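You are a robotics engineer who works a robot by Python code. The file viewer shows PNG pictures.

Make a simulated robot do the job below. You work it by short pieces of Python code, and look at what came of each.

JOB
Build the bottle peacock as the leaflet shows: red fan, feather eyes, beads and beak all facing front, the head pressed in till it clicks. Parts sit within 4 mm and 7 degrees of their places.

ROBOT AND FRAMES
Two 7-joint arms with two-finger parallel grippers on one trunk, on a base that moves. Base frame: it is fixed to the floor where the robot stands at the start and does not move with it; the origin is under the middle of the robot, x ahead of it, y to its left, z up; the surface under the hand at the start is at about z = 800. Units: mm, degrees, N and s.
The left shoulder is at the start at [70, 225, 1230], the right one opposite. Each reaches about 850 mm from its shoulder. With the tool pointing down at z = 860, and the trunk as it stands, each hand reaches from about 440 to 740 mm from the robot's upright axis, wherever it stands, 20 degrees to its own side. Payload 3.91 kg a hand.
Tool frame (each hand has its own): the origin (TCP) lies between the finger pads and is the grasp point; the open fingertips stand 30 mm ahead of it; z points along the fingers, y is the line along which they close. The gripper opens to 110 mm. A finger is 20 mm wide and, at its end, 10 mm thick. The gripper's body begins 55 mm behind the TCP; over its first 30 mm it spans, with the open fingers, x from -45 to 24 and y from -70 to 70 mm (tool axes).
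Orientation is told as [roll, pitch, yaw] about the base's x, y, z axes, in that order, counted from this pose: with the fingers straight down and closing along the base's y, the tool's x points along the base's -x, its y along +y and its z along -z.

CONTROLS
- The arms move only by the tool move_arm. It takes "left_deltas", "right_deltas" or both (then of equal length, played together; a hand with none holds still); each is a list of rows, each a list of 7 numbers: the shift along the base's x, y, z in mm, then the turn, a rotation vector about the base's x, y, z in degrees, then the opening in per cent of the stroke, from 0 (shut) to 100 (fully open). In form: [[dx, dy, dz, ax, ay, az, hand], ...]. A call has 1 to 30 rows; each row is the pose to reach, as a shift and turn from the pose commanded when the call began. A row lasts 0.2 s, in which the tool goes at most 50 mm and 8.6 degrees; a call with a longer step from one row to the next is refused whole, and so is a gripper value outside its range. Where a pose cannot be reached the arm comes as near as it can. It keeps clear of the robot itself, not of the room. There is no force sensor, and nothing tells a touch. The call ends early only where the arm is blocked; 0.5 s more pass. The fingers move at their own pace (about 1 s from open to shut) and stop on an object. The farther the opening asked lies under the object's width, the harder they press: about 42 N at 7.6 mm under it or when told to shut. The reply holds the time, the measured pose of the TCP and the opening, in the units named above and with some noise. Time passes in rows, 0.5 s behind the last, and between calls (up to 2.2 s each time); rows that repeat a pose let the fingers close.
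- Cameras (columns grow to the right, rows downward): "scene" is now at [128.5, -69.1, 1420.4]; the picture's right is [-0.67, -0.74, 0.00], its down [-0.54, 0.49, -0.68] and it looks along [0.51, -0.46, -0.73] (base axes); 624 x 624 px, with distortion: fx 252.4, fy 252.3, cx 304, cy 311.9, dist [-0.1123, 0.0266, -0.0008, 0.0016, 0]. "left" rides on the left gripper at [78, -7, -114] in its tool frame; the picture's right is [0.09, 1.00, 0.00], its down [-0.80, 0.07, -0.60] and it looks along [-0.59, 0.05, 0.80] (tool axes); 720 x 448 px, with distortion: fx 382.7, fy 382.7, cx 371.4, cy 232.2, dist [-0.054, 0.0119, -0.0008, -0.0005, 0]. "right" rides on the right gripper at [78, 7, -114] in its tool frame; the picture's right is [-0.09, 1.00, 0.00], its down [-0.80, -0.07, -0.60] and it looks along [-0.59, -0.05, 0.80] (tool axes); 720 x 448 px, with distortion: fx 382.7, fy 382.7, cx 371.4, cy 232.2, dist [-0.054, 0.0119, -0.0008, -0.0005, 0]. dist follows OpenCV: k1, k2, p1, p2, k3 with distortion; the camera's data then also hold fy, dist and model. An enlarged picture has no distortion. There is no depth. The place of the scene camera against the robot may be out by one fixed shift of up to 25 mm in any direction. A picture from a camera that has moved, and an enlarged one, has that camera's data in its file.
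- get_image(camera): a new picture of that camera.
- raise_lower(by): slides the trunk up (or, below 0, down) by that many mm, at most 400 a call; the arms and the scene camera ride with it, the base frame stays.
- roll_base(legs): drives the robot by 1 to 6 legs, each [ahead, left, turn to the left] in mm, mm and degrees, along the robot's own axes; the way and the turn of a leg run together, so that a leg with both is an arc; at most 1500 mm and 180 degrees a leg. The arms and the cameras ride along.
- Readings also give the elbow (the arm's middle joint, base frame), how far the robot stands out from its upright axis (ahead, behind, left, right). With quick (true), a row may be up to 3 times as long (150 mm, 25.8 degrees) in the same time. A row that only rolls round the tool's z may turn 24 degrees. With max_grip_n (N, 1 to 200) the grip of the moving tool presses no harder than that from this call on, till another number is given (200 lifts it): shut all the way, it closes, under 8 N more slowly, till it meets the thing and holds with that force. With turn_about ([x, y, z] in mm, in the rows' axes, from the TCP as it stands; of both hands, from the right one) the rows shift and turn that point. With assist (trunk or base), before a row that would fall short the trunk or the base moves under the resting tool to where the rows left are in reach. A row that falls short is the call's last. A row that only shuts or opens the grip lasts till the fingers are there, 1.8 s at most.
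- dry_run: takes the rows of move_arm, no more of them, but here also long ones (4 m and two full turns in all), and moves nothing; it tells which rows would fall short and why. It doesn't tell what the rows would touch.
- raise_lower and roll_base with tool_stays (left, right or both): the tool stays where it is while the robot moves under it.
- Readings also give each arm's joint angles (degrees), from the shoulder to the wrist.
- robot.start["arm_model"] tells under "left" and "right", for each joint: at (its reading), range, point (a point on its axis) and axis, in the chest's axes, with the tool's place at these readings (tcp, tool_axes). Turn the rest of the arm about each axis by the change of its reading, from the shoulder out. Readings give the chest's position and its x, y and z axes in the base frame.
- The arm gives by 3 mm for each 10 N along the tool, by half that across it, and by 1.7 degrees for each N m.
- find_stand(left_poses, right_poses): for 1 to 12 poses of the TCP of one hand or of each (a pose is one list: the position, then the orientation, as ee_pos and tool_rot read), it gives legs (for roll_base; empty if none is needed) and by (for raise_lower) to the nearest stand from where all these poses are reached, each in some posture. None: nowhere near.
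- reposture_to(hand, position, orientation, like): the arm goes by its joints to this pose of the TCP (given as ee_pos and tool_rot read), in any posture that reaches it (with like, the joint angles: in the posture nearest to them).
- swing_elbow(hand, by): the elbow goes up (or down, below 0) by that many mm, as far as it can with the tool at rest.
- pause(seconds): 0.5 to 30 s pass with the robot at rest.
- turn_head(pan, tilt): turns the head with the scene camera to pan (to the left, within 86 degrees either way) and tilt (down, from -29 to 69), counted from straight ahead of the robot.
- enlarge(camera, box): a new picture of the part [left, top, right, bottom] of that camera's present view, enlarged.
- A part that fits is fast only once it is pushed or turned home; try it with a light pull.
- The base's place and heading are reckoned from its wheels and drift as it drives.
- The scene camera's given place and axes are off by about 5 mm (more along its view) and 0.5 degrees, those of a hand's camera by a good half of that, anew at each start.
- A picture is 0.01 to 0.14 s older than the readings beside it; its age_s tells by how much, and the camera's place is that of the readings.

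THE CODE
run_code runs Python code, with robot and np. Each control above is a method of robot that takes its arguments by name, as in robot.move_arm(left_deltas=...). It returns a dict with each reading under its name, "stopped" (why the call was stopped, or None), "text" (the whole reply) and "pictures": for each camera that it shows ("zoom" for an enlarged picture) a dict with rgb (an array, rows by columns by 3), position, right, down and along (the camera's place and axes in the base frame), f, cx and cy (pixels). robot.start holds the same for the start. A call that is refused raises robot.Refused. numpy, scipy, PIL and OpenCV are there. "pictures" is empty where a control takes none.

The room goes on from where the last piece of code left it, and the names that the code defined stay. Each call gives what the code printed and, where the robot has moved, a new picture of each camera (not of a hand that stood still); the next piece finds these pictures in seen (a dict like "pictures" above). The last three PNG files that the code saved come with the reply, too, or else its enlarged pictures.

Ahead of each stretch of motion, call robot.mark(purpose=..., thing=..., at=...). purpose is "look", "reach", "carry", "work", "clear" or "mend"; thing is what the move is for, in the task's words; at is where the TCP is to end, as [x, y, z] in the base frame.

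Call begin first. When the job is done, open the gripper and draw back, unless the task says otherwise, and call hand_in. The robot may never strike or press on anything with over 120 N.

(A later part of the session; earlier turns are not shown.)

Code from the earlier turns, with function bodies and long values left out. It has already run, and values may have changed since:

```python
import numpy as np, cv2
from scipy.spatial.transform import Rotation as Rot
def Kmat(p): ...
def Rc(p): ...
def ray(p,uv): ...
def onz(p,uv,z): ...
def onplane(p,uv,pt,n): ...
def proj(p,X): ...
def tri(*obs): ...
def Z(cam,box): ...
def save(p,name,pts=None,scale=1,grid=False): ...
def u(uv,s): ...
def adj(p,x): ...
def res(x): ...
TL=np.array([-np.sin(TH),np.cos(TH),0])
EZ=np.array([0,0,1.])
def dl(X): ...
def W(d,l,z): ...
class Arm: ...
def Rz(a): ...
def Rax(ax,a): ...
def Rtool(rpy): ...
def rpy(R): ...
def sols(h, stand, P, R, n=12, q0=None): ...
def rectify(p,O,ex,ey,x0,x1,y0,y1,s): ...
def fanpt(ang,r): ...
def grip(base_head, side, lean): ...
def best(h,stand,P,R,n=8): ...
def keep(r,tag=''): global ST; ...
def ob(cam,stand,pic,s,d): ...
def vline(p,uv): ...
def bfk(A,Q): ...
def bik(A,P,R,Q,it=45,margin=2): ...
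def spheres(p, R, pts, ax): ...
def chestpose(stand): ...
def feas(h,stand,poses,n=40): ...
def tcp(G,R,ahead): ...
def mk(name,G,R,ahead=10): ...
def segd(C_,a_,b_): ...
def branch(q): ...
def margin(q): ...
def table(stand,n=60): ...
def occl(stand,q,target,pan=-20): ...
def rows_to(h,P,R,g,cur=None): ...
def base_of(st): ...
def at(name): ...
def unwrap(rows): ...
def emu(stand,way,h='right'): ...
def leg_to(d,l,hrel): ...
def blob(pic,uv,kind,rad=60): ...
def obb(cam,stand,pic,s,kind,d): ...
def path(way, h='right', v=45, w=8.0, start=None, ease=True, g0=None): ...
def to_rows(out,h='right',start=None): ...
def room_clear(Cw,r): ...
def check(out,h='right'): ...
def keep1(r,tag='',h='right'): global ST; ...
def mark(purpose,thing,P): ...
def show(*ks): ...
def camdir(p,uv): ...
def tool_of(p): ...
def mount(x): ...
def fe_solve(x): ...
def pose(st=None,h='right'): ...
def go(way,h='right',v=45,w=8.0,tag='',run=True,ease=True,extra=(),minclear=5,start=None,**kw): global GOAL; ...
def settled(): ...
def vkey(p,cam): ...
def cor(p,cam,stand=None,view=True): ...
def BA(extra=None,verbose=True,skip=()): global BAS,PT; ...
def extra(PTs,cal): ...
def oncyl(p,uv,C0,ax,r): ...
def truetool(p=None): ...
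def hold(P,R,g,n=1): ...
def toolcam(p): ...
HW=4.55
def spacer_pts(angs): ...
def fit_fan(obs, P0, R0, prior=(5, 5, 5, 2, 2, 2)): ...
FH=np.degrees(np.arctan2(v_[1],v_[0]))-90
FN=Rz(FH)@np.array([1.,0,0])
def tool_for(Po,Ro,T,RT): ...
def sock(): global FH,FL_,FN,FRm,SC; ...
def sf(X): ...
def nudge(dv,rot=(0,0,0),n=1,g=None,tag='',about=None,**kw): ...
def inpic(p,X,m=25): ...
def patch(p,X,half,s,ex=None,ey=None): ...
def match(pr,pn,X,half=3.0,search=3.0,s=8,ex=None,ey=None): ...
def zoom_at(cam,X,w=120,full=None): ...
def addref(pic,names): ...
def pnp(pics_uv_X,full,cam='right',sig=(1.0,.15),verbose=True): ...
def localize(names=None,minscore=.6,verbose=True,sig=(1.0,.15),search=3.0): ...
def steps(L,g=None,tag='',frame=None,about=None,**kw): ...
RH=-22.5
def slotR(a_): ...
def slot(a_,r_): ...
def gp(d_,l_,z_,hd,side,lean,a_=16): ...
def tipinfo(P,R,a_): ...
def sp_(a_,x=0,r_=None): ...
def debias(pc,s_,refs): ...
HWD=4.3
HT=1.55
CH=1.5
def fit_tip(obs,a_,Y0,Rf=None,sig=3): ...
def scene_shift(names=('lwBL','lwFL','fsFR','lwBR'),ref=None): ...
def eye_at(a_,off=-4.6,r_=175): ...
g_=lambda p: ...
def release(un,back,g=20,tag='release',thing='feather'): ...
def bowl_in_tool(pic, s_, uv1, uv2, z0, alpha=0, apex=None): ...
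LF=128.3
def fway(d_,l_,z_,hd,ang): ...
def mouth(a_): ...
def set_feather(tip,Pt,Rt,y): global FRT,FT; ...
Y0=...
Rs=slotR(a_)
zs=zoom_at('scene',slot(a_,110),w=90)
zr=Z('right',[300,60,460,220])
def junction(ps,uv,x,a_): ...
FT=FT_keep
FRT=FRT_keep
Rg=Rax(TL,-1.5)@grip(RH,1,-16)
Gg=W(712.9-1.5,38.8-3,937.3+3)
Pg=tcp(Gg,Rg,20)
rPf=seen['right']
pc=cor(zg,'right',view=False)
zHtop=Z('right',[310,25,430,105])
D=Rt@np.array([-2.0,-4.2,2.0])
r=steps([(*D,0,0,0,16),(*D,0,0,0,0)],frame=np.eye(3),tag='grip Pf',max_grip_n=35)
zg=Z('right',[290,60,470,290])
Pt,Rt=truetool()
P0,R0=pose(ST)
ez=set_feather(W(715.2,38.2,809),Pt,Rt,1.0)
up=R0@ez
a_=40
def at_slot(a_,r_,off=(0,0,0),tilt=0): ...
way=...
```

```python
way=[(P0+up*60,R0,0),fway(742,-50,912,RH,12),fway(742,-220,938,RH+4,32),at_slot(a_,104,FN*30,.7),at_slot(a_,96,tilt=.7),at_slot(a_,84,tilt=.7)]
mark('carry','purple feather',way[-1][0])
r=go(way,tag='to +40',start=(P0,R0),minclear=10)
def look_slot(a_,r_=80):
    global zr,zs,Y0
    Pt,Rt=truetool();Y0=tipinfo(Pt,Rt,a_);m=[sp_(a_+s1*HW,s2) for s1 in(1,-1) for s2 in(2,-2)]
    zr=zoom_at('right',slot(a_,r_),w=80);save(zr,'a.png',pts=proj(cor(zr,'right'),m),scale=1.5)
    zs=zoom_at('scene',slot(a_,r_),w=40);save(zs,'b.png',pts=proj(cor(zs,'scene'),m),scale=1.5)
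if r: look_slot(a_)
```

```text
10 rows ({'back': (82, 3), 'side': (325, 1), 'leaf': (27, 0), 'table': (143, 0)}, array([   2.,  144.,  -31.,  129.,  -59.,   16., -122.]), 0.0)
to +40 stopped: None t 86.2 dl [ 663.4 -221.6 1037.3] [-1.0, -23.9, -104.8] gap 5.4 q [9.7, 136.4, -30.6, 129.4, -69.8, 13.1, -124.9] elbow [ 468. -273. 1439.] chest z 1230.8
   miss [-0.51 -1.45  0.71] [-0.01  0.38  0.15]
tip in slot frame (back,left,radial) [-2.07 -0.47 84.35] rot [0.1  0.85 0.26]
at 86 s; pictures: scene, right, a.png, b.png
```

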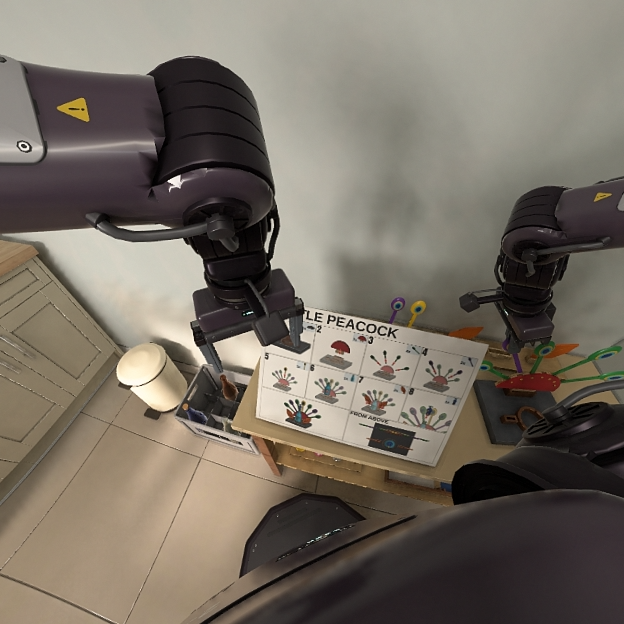

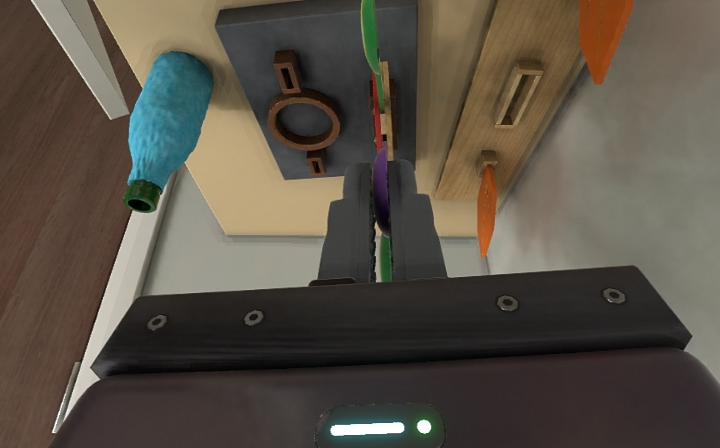

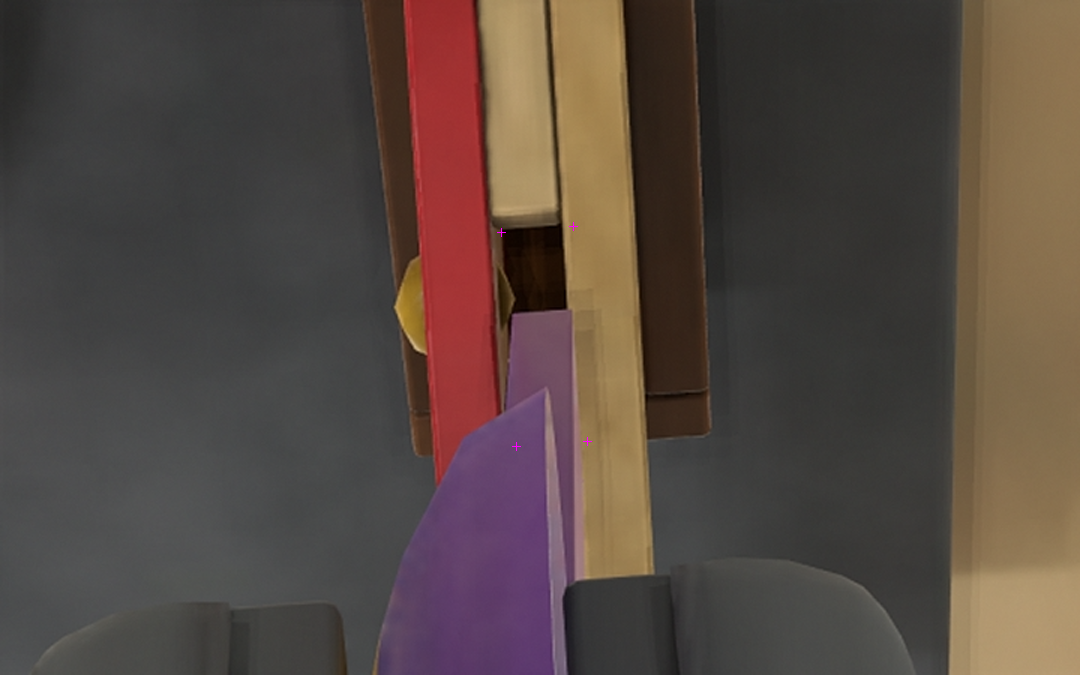

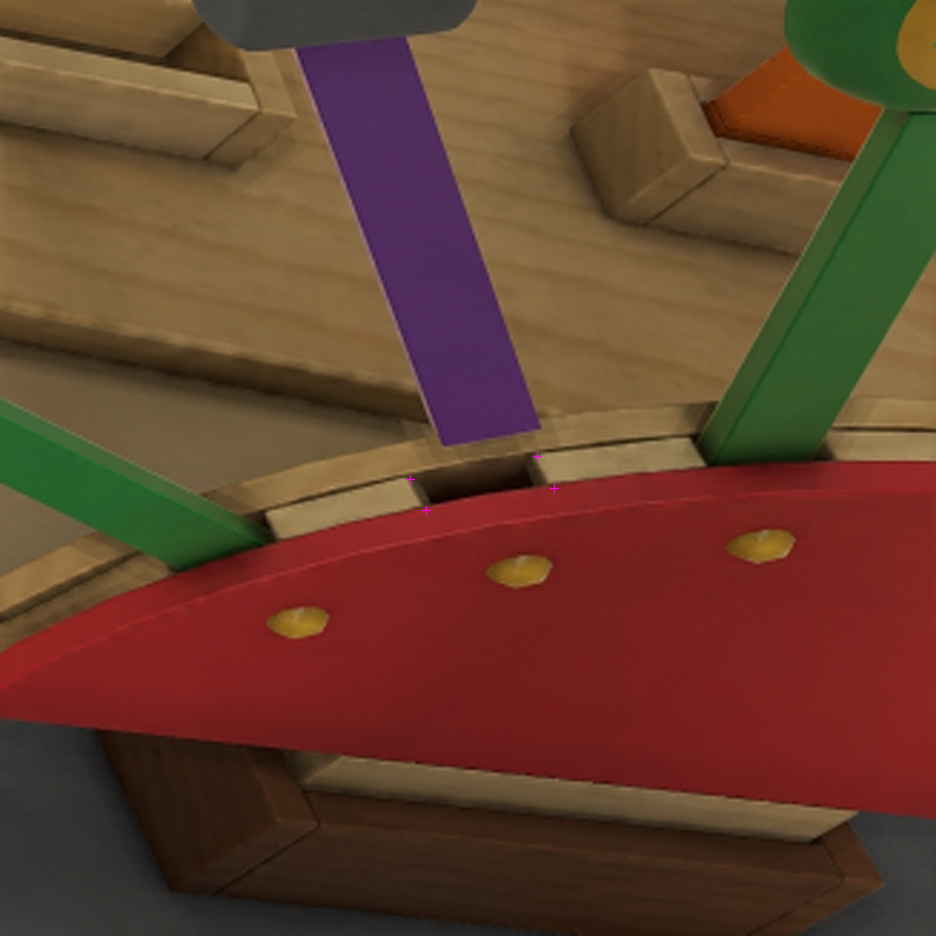

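```python
pr=debias(cor(zr,'right'),1.5,[((492,220),sp_(a_+HW,-2)),((561,215),sp_(a_+HW,2))])
ps=debias(cor(zs,'scene'),1.5,[((409,478),sp_(a_+HW,2)),((535,454),sp_(a_-HW,2)),((266,512),sp_(60-HW,2)),((695,438),sp_(20+HW,2))])
obs=[(pr,1.5,(513,314),(-HT,HWD,CH)),(pr,1.5,(571,310),(HT,HWD,CH)),(ps,1.5,(443,446),(-HT,HWD,CH)),(ps,1.5,(541,428),(-HT,-HWD,CH))]
Y=fit_tip(obs,a_,Y0)
r40=seen['right']
zWl=Z('right',[520,0,700,112]);save(zWl,'a.png',scale=1.5)
zWr=Z('right',[410,140,590,270]);save(zWr,'b.png',scale=1.5)
zB40=Z('right',[60,40,300,225]);save(zB40,'c.png',scale=1.5)
```

```text
bias px [-7.07 -7.6 ] scatter [[0.9, -0.2], [-0.9, 0.2]]
  bias px [-0.28 -0.75] scatter [[-0.1, 0.3], [-0.7, -0.7], [-0.8, -0.3], [1.6, 0.7]]
  tip (back,left,radial) [ 0.7  -2.11 85.41] sd [0.07 0.08 0.42] res [0.4 0.2 0.1 1.6]
at 86 s; pictures: a.png, b.png, c.png
```

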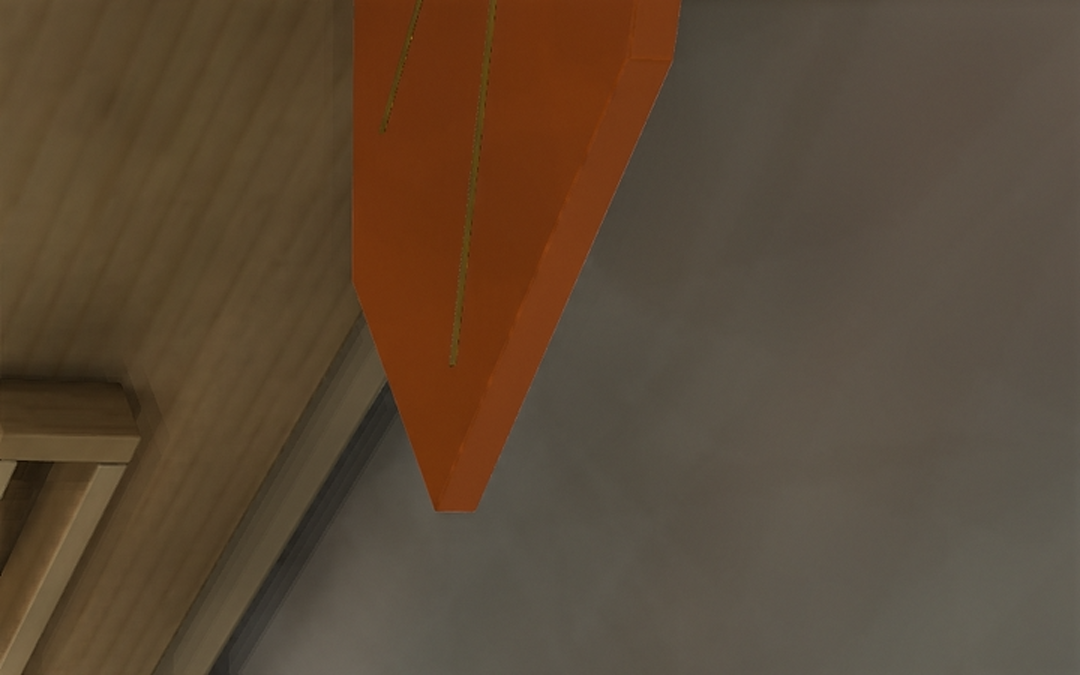

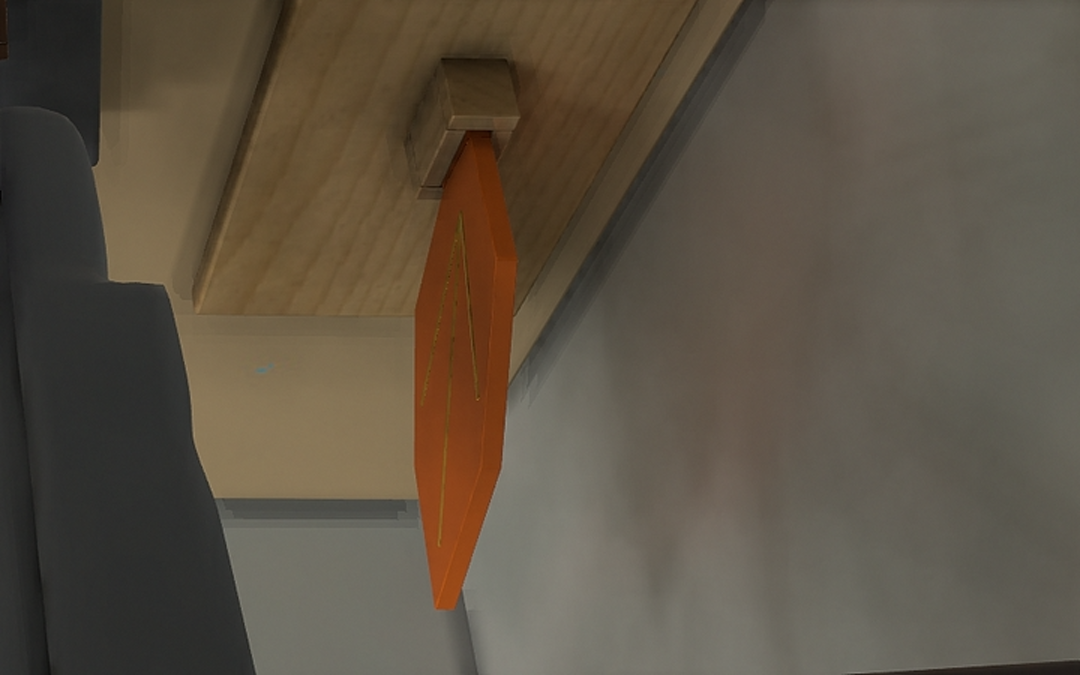

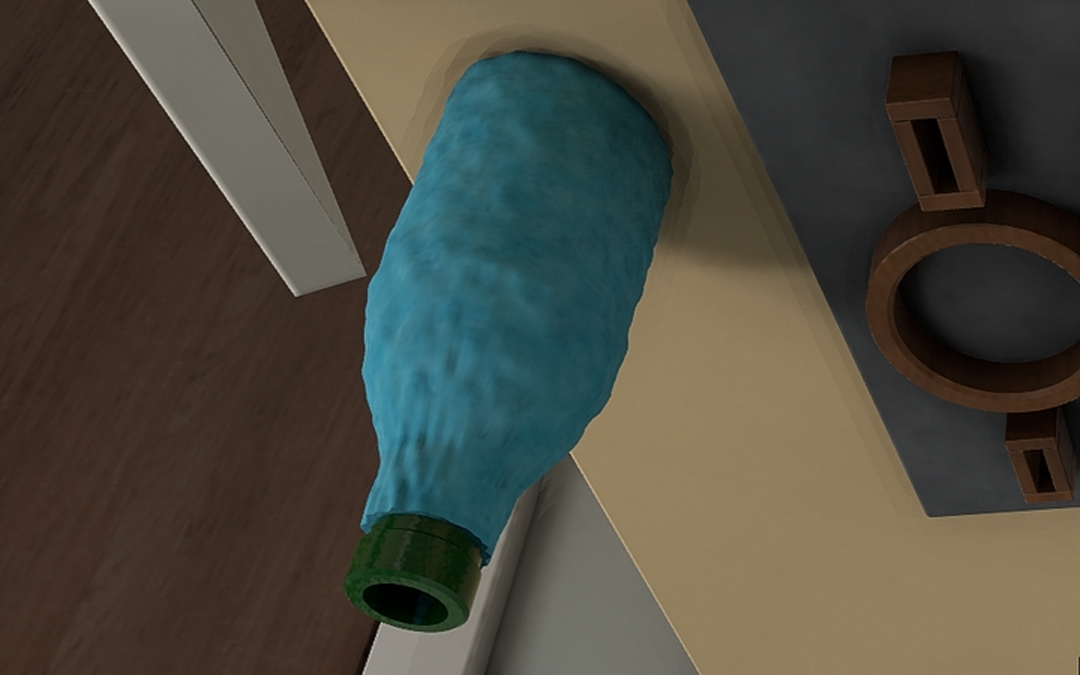

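```python
Rs=slotR(a_)
mark('work','purple feather',pose(ST)[0]+Rs@np.array([-.7,2.0,-41]))
r=steps([(-.7,2.0,-6),(-.7,2.0,-12.8)],frame=Rs,tag='mouth +40')
look_slot(a_,76)
```

```text
mouth +40 stopped: None t 87.1 dl [ 663.81 -227.81 1025.7 ] [-1.0, -24.0, -104.8] gap 5.4 q [9.3, 135.3, -32.8, 129.0, -68.4, 10.9, -125.3] elbow [ 472. -274. 1436.] chest z 1230.8
   asked [ -0.7   2.  -12.8] [0. 0. 0.] read [ -0.42   2.69 -12.88] [-0.1 -0.  -0. ] dq [-0.4 -1.1 -2.2 -0.4  1.4 -2.2 -0.4]
tip in slot frame (back,left,radial) [-3.03  1.29 70.68] rot [-0.01  0.86  0.28]
at 87 s; pictures: scene, right, a.png, b.png
```

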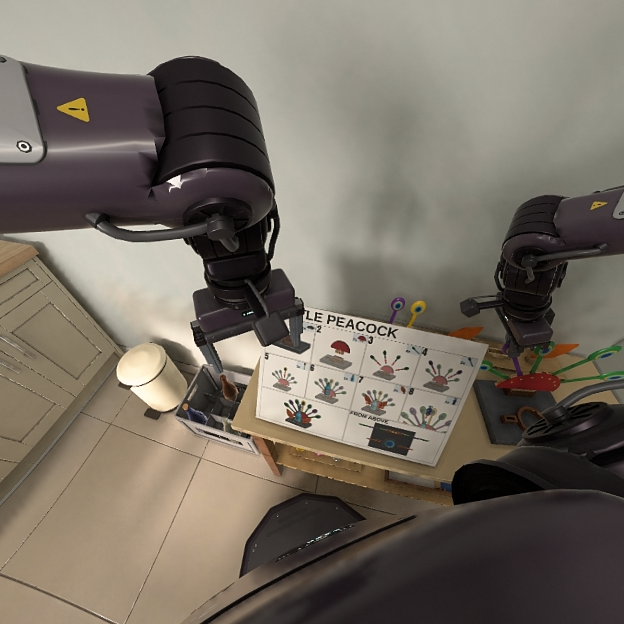

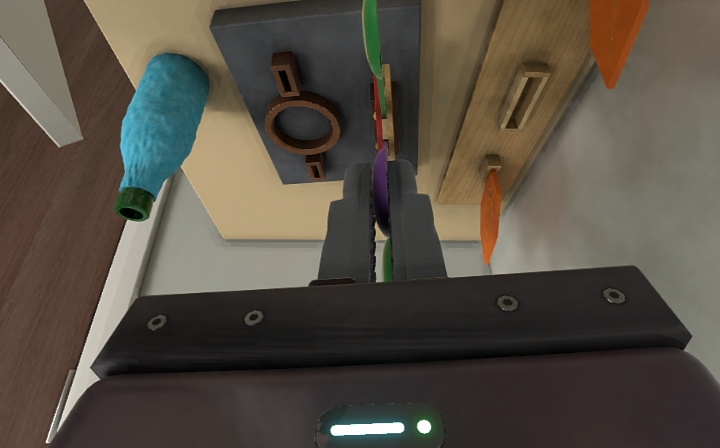

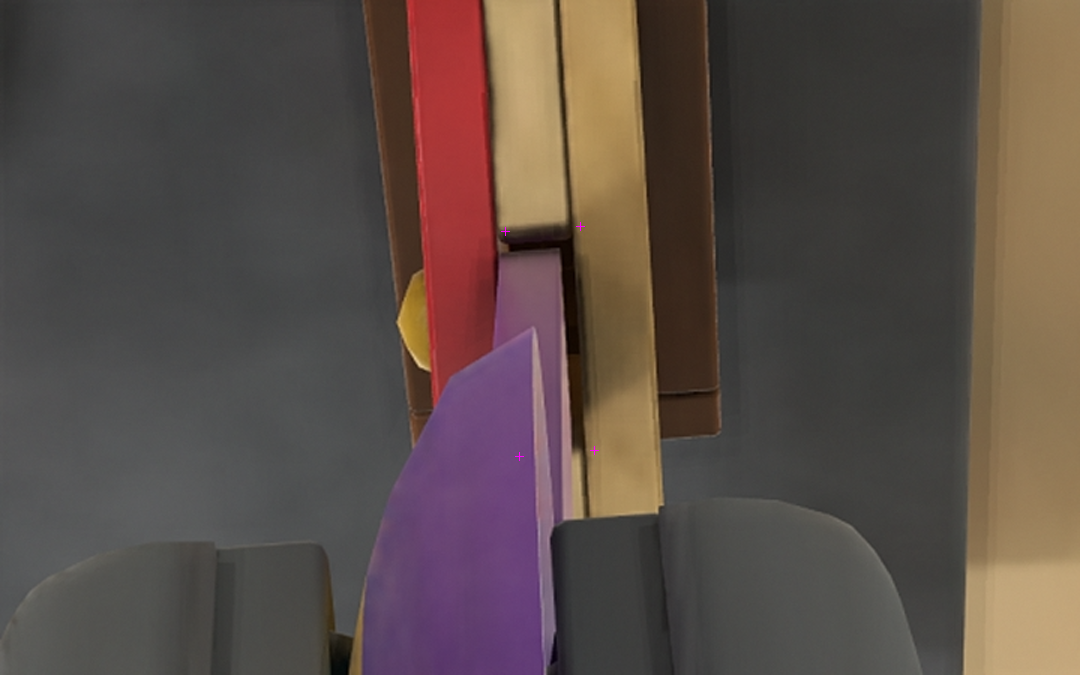

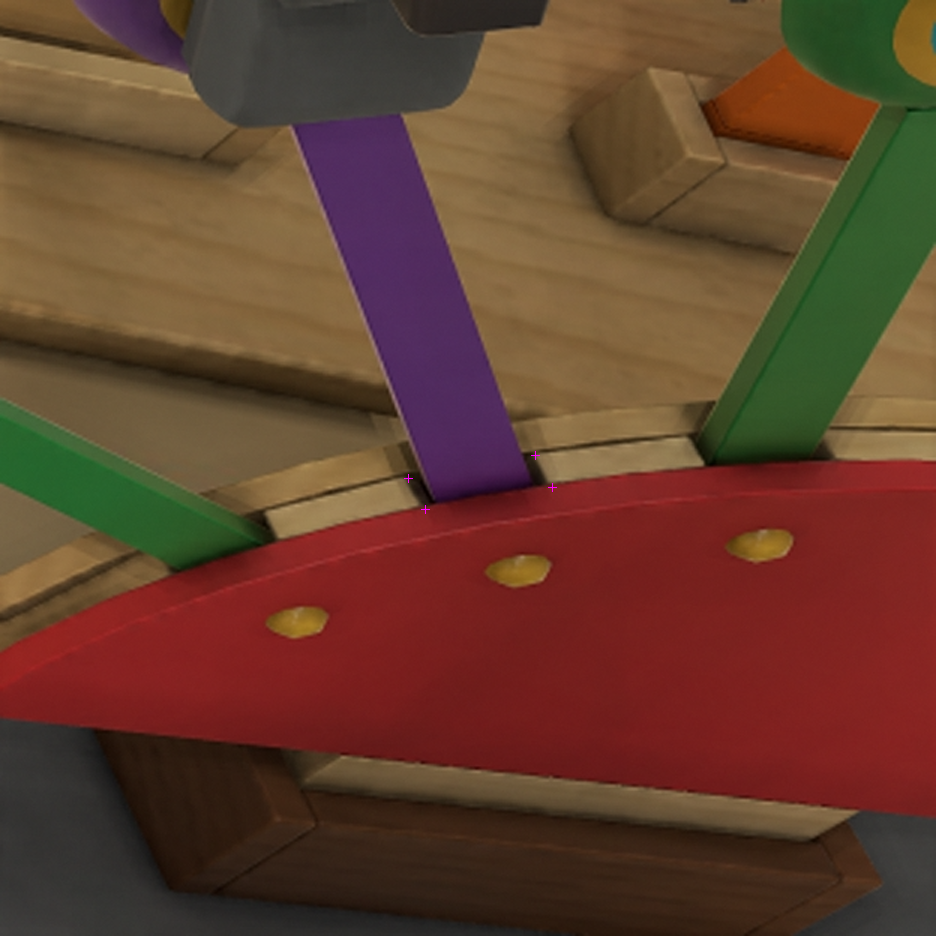

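```python
r=steps([(0.4,0,-8),(.6,0,-19),(.7,0,-27),(.7,0,-31)],frame=Rs,tag='push +40')
Pt,Rt=truetool();tipinfo(Pt,Rt,a_)
zs=Z('scene',[440,270,570,400]);save(zs,'b.png',scale=1.5)
zr=Z('right',[300,60,460,220]);save(zr,'a.png',scale=1.5)
scene_shift()
```

```text
push +40 stopped: None t 88.1 dl [ 665.12 -244.05 1007.5 ] [-0.7, -24.2, -104.7] gap 5.4 q [8.5, 133.5, -37.5, 127.5, -65.5, 6.7, -126.9] elbow [ 480. -280. 1429.] chest z 1231.8
   asked [  0.7  -0.  -31. ] [0. 0. 0.] read [ -0.84  -0.76 -24.4 ] [-0.2  -0.35 -0.01] dq [-0.8 -1.8 -4.7 -1.5  2.9 -4.2 -1.6]
tip in slot frame (back,left,radial) [-1.93  1.38 45.56] rot [-0.32  0.62  0.25]
plate shift [('lwBL', [-0.18, 0.13], 0.88), ('lwFL', [-0.11, 0.21], 0.93), ('fsFR', [-0.21, 0.19], 0.9), ('lwBR', [-0.17, 0.2], 0.94)]
at 88 s; pictures: scene, right, b.png, a.png
```

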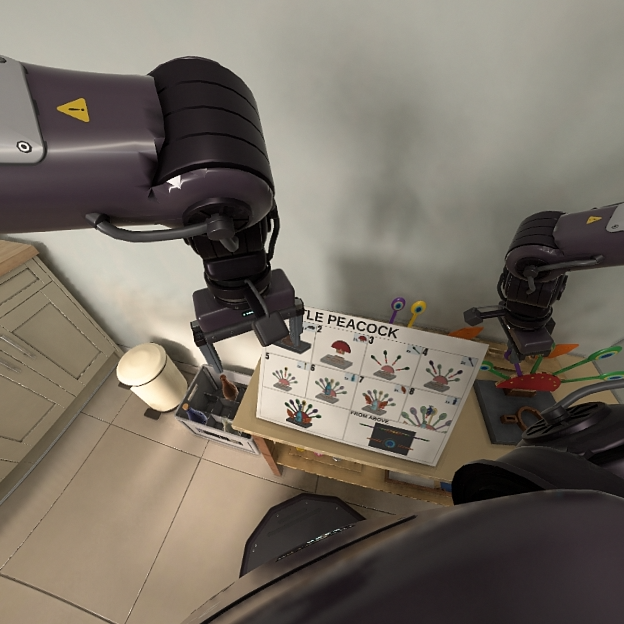

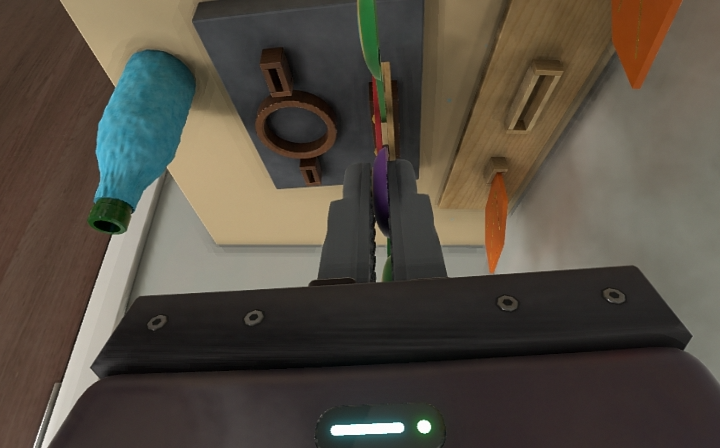

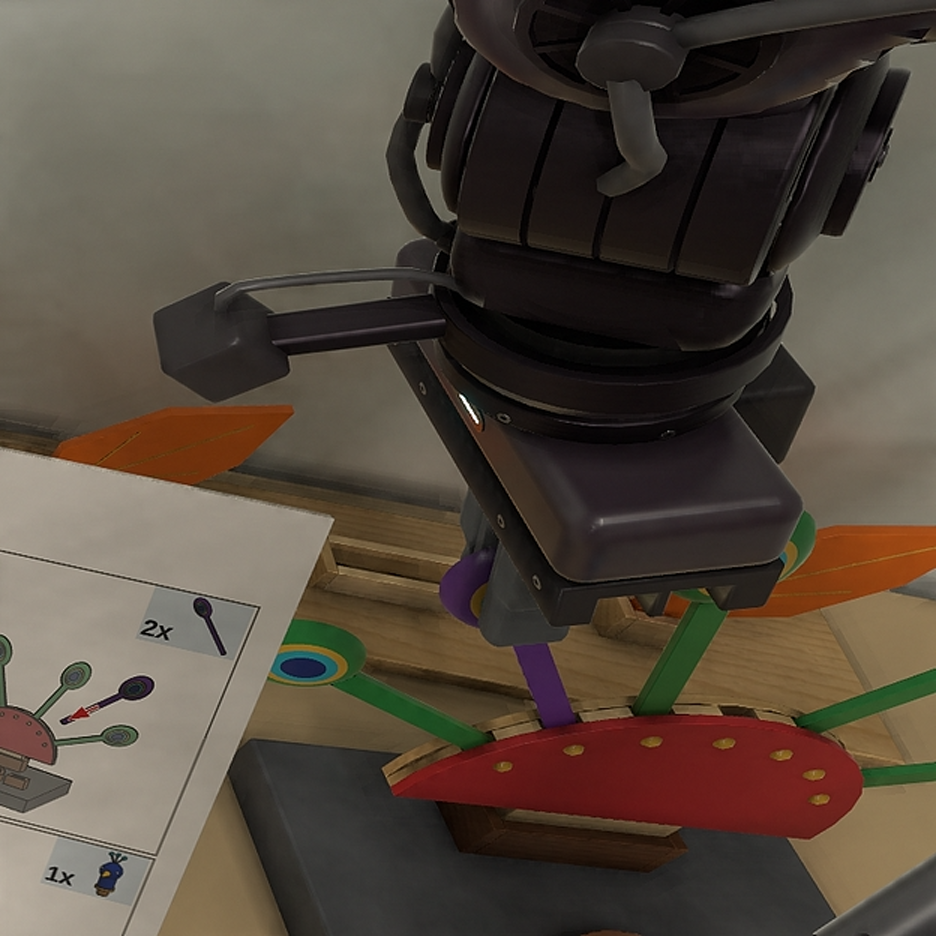

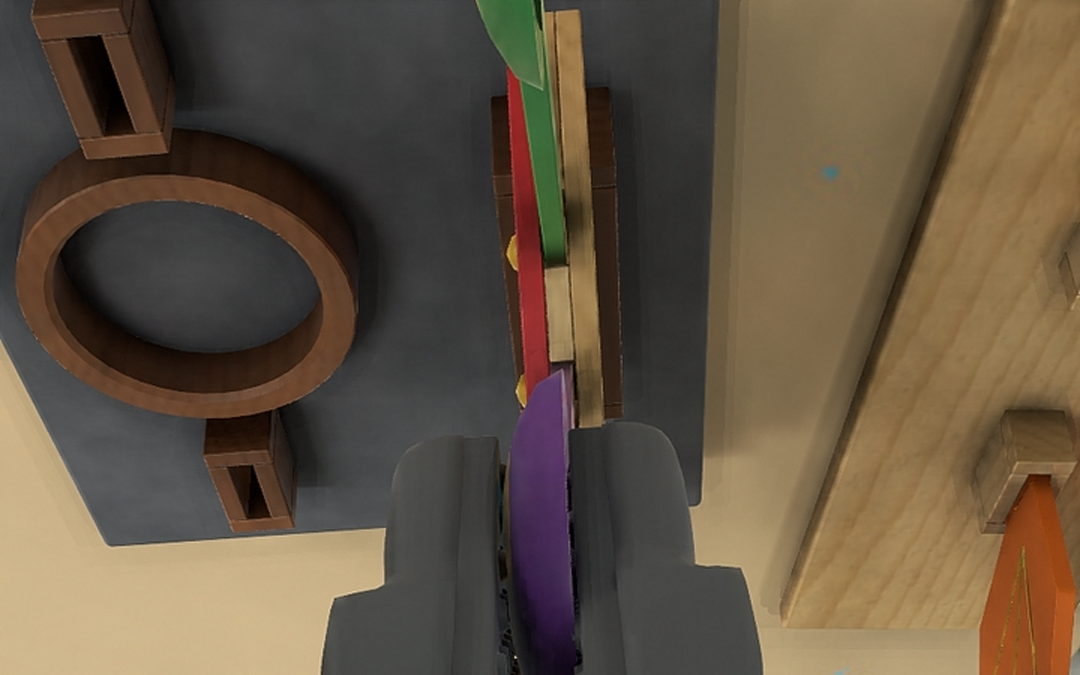

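```python
r=release(Rs[:,2]*5.5,48,g=20,thing='purple feather')
Rg=Rax(TL,-1.8)@grip(RH,1,20);Gg=W(812.3-2.5,-14.8-3,937.3+1);Pg=tcp(Gg,Rg,15)
P0,R0=pose(ST)
way=[(W(690,-190,1075),grip(FH-2,1,23),20),(W(775,-40,1060),Rg,20),(tcp(Gg,Rg,85),Rg,20),(tcp(Gg,Rg,50),Rg,20),(Pg,Rg,20)]
mark('reach','purple feather',Pg)
r=go(way,tag='to Pb',start=(P0,R0),minclear=8)
if r:
    zg=Z('right',[290,60,470,290]);save(zg,'a.png',scale=1.5)
z_=eye_at(40);save(z_,'b.png');eye_at(20);eye_at(-20);eye_at(60);
```

```text
release stopped: None t 89.8 dl [ 661.08 -225.15 1053.  ] [-0.8, -23.8, -104.8] gap 22.6 q [11.7, 138.4, -30.7, 129.5, -70.4, 15.2, -126.5] elbow [ 456. -271. 1447.] chest z 1230.9
   asked [ 6.47 22.3  47.99] [0. 0. 0.] read [ 3.5 19.  45.5] [ 0.41 -0.01 -0.14] dq [ 3.2  4.9  6.8  2.  -4.9  8.5  0.4]
10 rows ({'back': (15, 9), 'side': (321, 0), 'leaf': (49, 0), 'table': (116, 9)}, array([ -56.,  143.,   22.,   85.,  -68.,   24., -108.]), 0.0)
to Pb stopped: None t 92.2 dl [807.31 -12.18 949.1 ] [2.0, -20.0, -113.3] gap 22.6 q [-55.5, 142.4, 21.8, 86.7, -67.0, 22.5, -106.8] elbow [ 627. -106. 1354.] chest z 1231.1
   miss [-2.04  0.49 -3.29] [-0.01 -0.08 -0.12]
eye 40 left 3.6 radial 173.2
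eye 20 left 3.6 radial 171.7
no eye
eye 60 left 4.7 radial 171.6
at 92 s; pictures: scene, right, a.png, b.png
```

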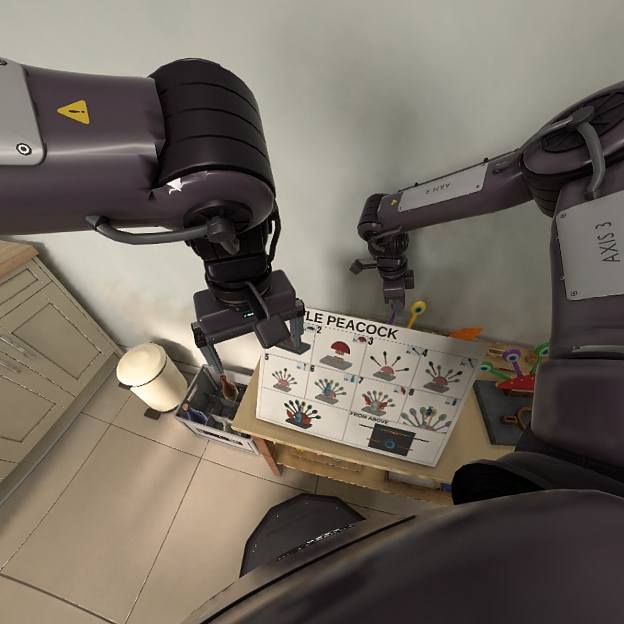

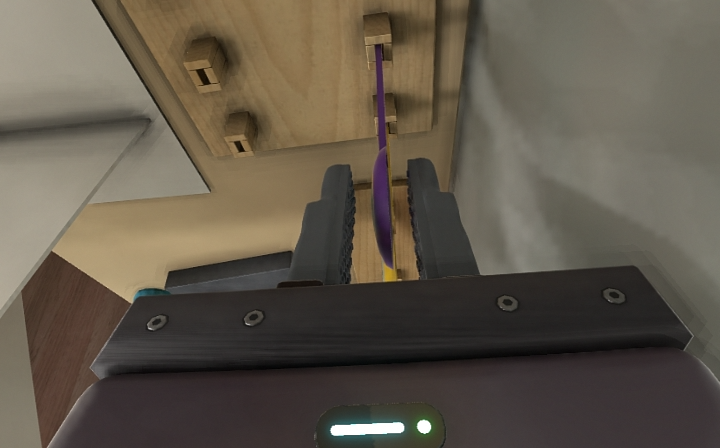

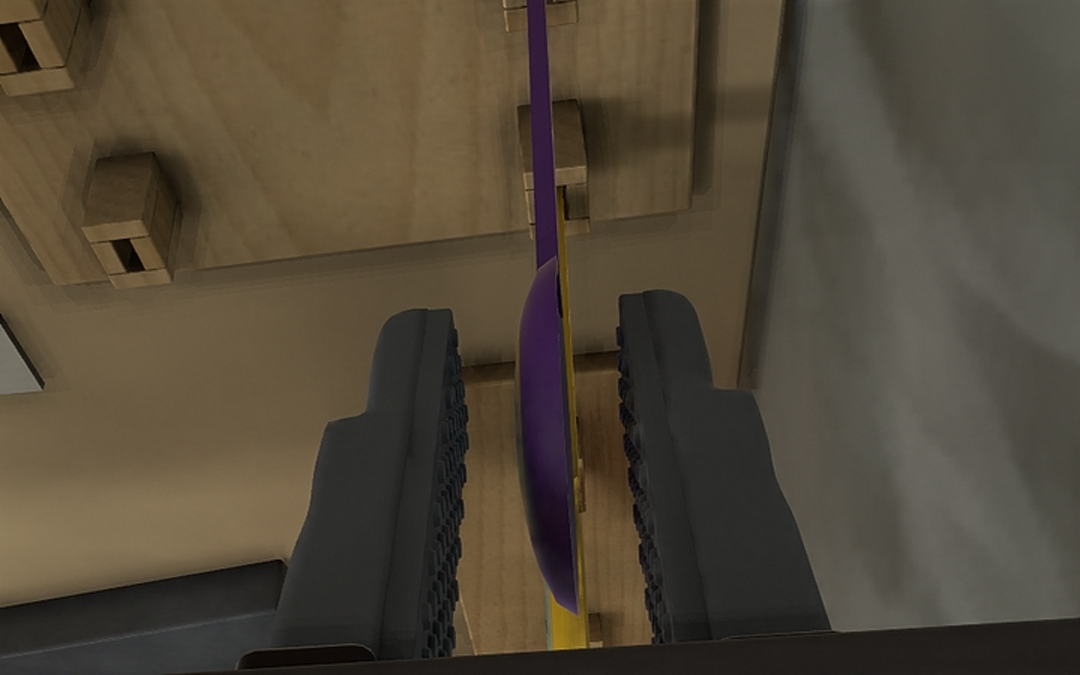

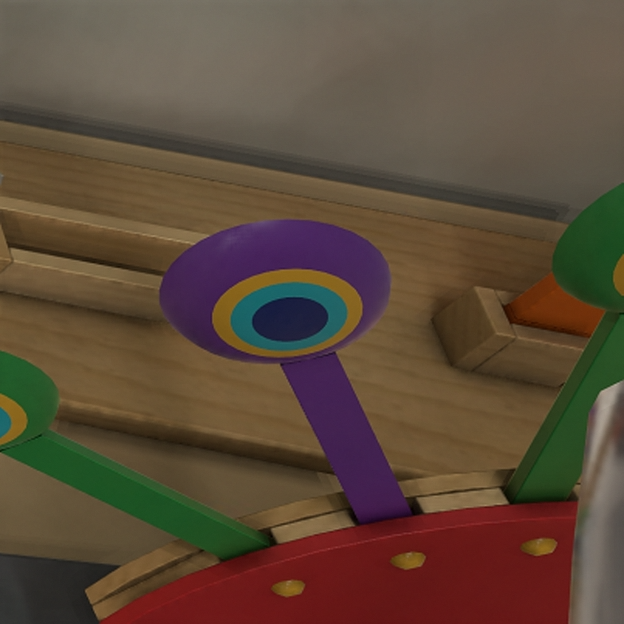

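```python
Pt,Rt=truetool(seen['right']);print(dl(Pt),'pred',(W(810.8,-14.8,937.3)-Pt)@Rt)
c_,ys=bowl_in_tool(zg,1.5,(556,256),(578,616),z0=((W(810.8,-14.8,937.3)-Pt)@Rt)[2],alpha=20,apex=(517,410))
pc=cor(zg,'right',view=False)
for k,v in (('Y FL',(523,171)),('Y BL',(587,165)),('Y BR',(590,232)),('e FL',(83,226)),('e BR',(171,283))): print(k,dl(onz(pc,u(v,1.5),833)).round(1))
r=steps([(0,0,0,0,0,0,0)],frame=np.eye(3),tag='grip Pb',max_grip_n=35)
zg=Z('right',[290,0,470,230]);save(zg,'a.png',scale=1.5)
```

```text
[808.49 -11.47 946.93] pred [ 0.22  2.02 10.25]
bowl centre x,z [1.94 7.41] free [4.17 3.82] y of back rim / apex [ 3.51  3.14 -2.95]
Y FL [809.3 -57.6 833. ]
Y BL [823.3 -57.9 833. ]
Y BR [823.3 -77.1 833. ]
e FL [710.7 -59.2 833. ]
e BR [723.7 -78.8 833. ]
grip Pb stopped: None t 93.5 dl [807.5 -12.1 947.7] [2.1, -19.9, -113.4] gap 6.1 q [-55.3, 142.3, 21.7, 86.8, -66.9, 22.5, -106.8] elbow [ 627. -106. 1354.] chest z 1231.0
   asked [0. 0. 0.] [0. 0. 0.] read [ 0.2  0.  -1.4] [ 0.05 -0.13 -0.07] dq [ 0.2 -0.1 -0.1  0.1  0.1  0.   0. ]
at 94 s; pictures: scene, right, a.png
```

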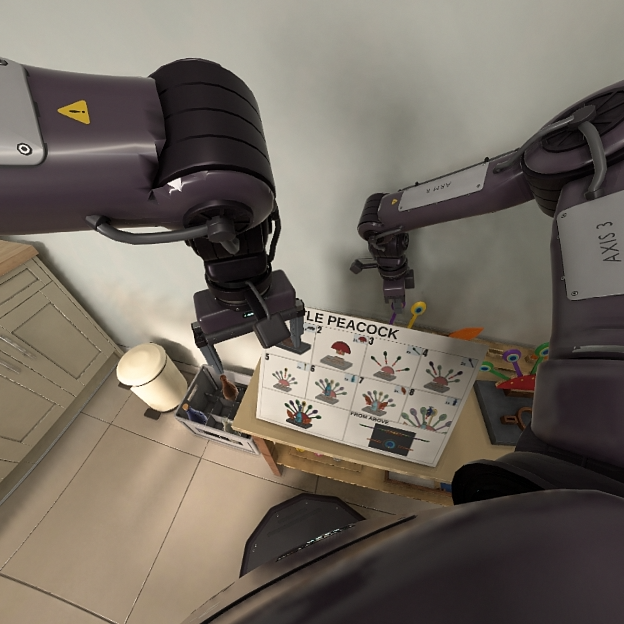

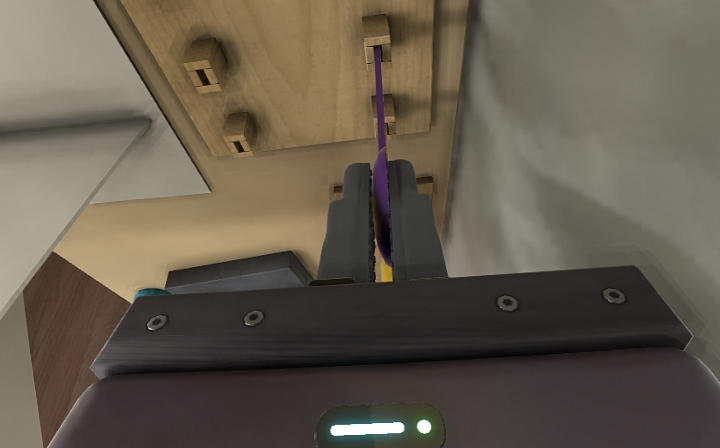

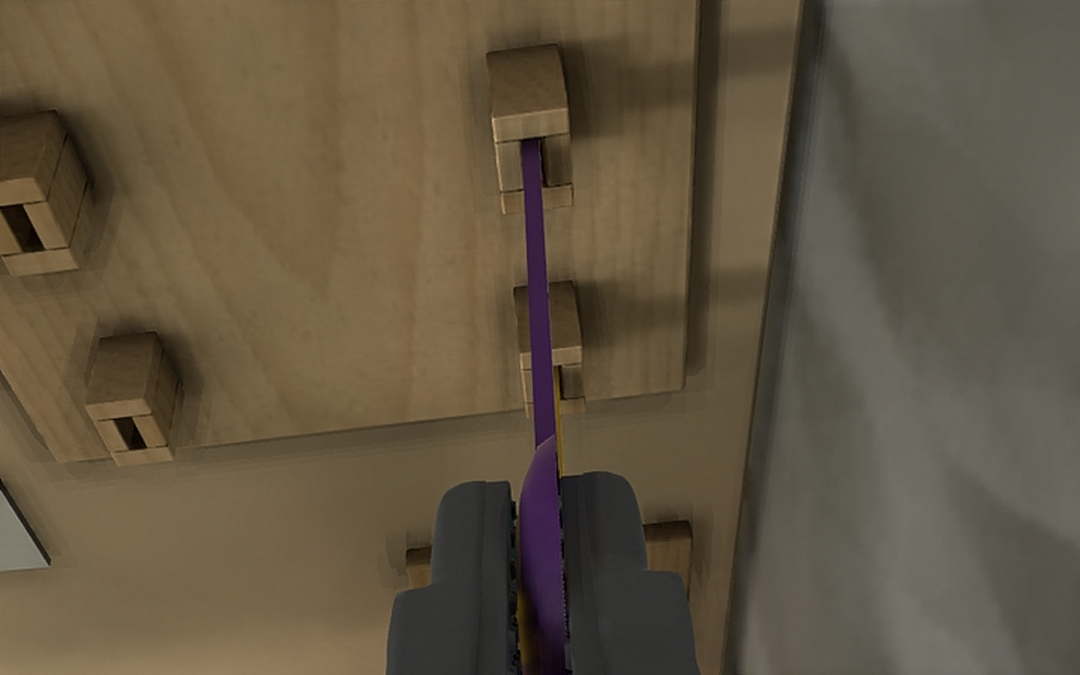

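```python
Pt,Rt=truetool();P0,R0=pose(ST)
ez=set_feather(W(816.4,-13.7,809),Pt,Rt,1.5);up=R0@ez
a_=-40
way=[(P0+up*60,R0,0),fway(768,-35,915,RH,-3),fway(755,-250,955,RH+3,-24),at_slot(a_,100,FN*32+EZ*10),at_slot(a_,94),at_slot(a_,84)]
for P,R,g in path(way,start=(P0,R0)): print(dl(P).round(0),'tip',dl(P+R@FT).round(0),sf(P+R@FT).round(0),'eye',sf(P+R@(FT+FRT[:,2]*LF)).round(0))
mark('carry','purple feather',way[-1][0])
r=go(way,tag='to -40',start=(P0,R0),minclear=12)
if r: look_slot(a_)
```

```text
FT raw [ 45.63   2.11 131.47]
[807. -12. 971.] tip [813. -14. 832.] [176. 328. -13.] eye [172. 328. 115.]
[ 801.  -15. 1012.] tip [807. -16. 873.] [170. 327.  28.] eye [166. 326. 156.]
[ 776.  -33. 1042.] tip [779. -30. 903.] [140. 317.  58.] eye [138. 312. 186.]
[ 765.  -67. 1057.] tip [767. -56. 918.] [125. 292.  73.] eye [123. 281. 201.]
[ 764. -109. 1062.] tip [765. -91. 924.] [118. 258.  78.] eye [116. 239. 205.]
[ 762. -152. 1066.] tip [ 763. -126.  930.] [112. 224.  84.] eye [109. 198. 210.]
[ 761. -195. 1071.] tip [ 761. -160.  936.] [105. 190.  91.] eye [102. 156. 215.]
[ 759. -238. 1076.] tip [ 759. -195.  943.] [ 98. 155.  98.] eye [ 94. 114. 219.]
[ 757. -281. 1080.] tip [ 756. -230.  951.] [ 91. 121. 105.] eye [ 87.  73. 224.]
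[ 754. -324. 1080.] tip [ 752. -266.  953.] [ 82.  87. 108.] eye [ 79.  32. 224.]
[ 749. -366. 1072.] tip [ 745. -301.  949.] [ 71.  53. 104.] eye [ 68.  -9. 216.]
[ 744. -408. 1065.] tip [ 739. -336.  946.] [ 60.  19. 101.] eye [ 57. -49. 209.]
[ 739. -450. 1058.] tip [ 732. -372.  943.] [ 48. -16.  98.] eye [ 47. -90. 202.]
[ 734. -493. 1050.] tip [ 725. -408.  941.] [ 37. -51.  95.] eye [  36. -131.  195.]
[ 709. -510. 1037.] tip [ 699. -422.  929.] [  9. -62.  84.] eye [   9. -144.  182.]
[ 699. -503. 1025.] tip [ 689. -416.  917.] [  0. -54.  72.] eye [   0. -137.  170.]
16 rows ({'back': (18, 0), 'side': (44, 14), 'leaf': (100, 3), 'table': (135, 0)}, array([  13.,  118.,  -87.,   56.,  -26.,   78., -171.]), 0.0)
to -40 stopped: None t 97.2 dl [ 704.86 -501.21 1028.8 ] [0.1, 19.8, -104.8] gap 5.6 q [12.4, 120.2, -87.7, 58.7, -17.8, 77.9, -163.7] elbow [ 491. -320. 1360.] chest z 1230.1
   miss [5.52 2.21 3.47] [-0.2  -0.12  0.07]
tip in slot frame (back,left,radial) [ 5.76  3.54 84.7 ] rot [-0.43  0.19  0.08]
at 97 s; pictures: scene, right, a.png, b.png
```

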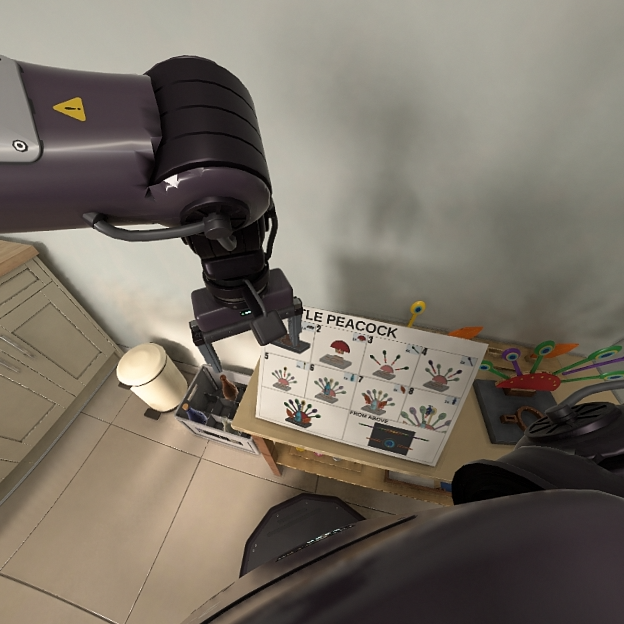

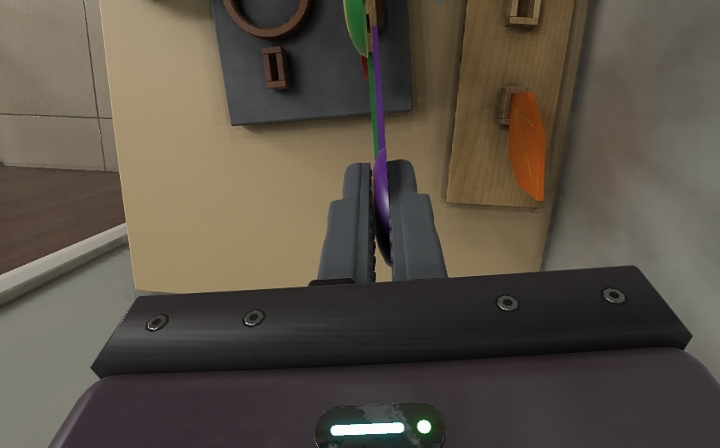

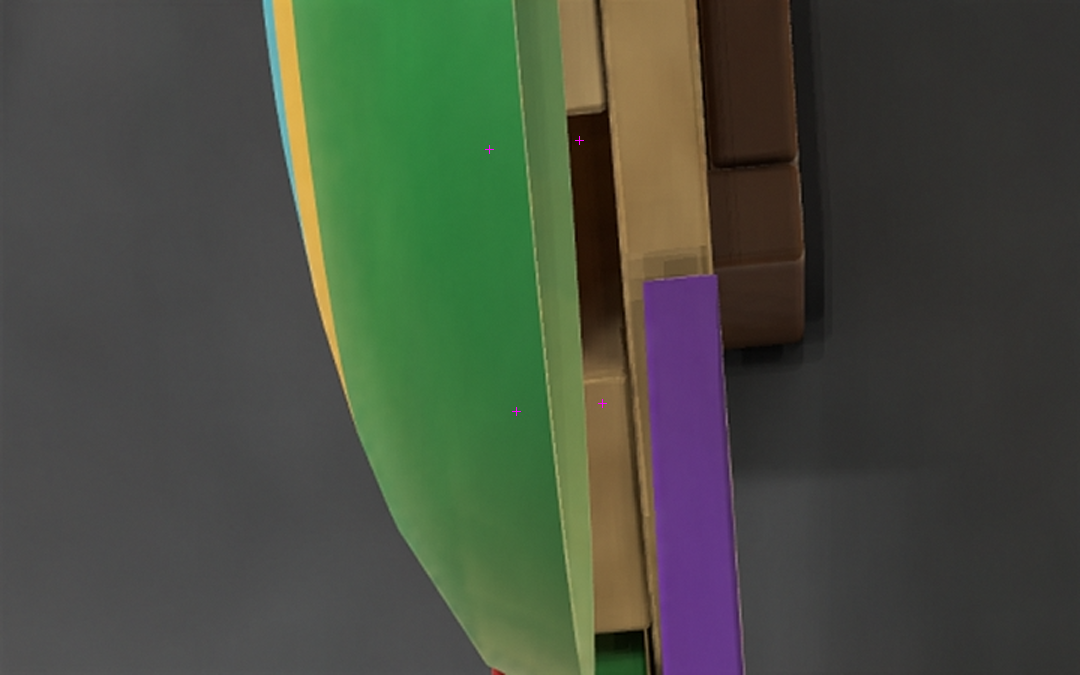

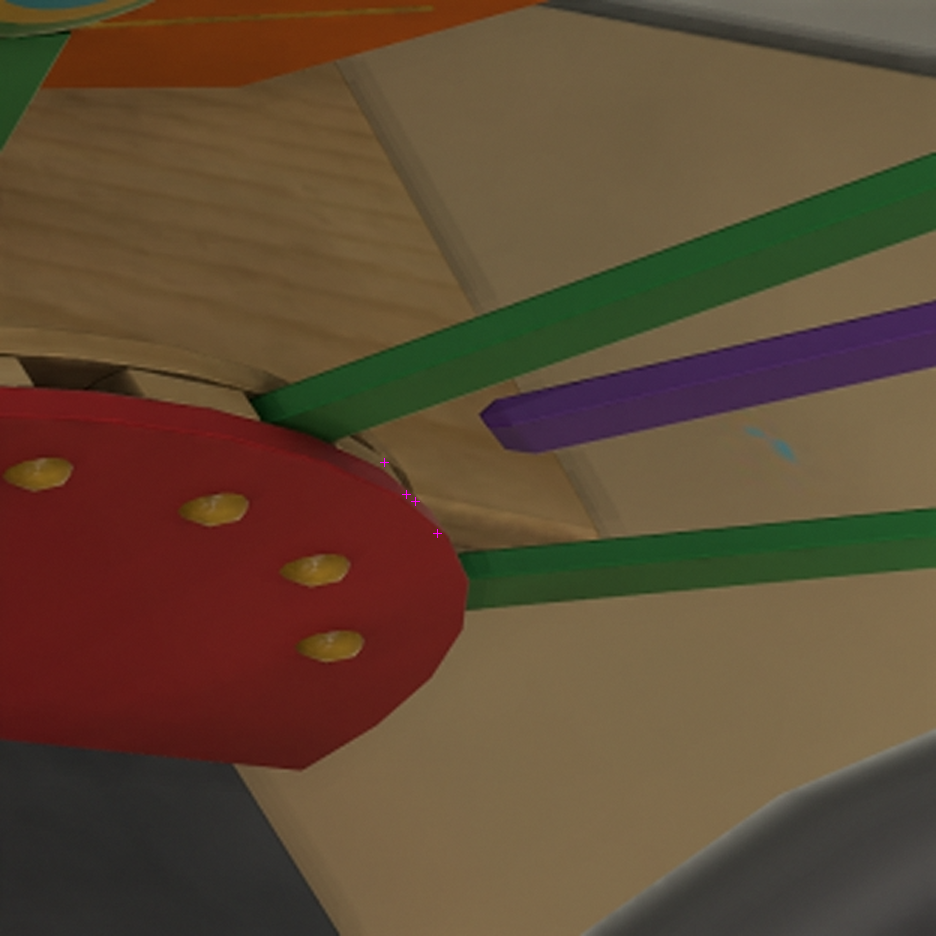

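```python
pr=debias(cor(zr,'right'),1.5,[((607,109),sp_(a_+HW,2)),((627,376),sp_(a_-HW,2))])
ps=debias(cor(zs,'scene'),1.5,[((17,357),sp_(HW,2)),((127,366),sp_(-HW,2)),((245,391),sp_(-20+HW,2))])
obs=[(pr,1.5,(644,282),(-HT,HWD,CH)),(pr,1.5,(717,275),(HT,HWD,CH)),(ps,1.5,(496,401),(HT,HWD,CH)),(ps,1.5,(529,453),(-HT,-HWD,CH))]
Y=fit_tip(obs,a_,Y0)
zWr2=Z('right',[440,70,640,210]);save(zWr2,'a.png',scale=1.5);rm40=seen['right']
```

```text
bias px [ 17.77 -19.24] scatter [[1.2, -1.4], [-1.2, 1.4]]
  bias px [ 0.12 -3.35] scatter [[-0.2, 0.4], [-1.0, -0.8], [1.3, 0.4]]
  tip (back,left,radial) [ 4.9  -0.09 83.99] sd [0.07 0.12 0.17] res [0.2 0.5 1.2 0.8]
at 97 s; pictures: a.png
```

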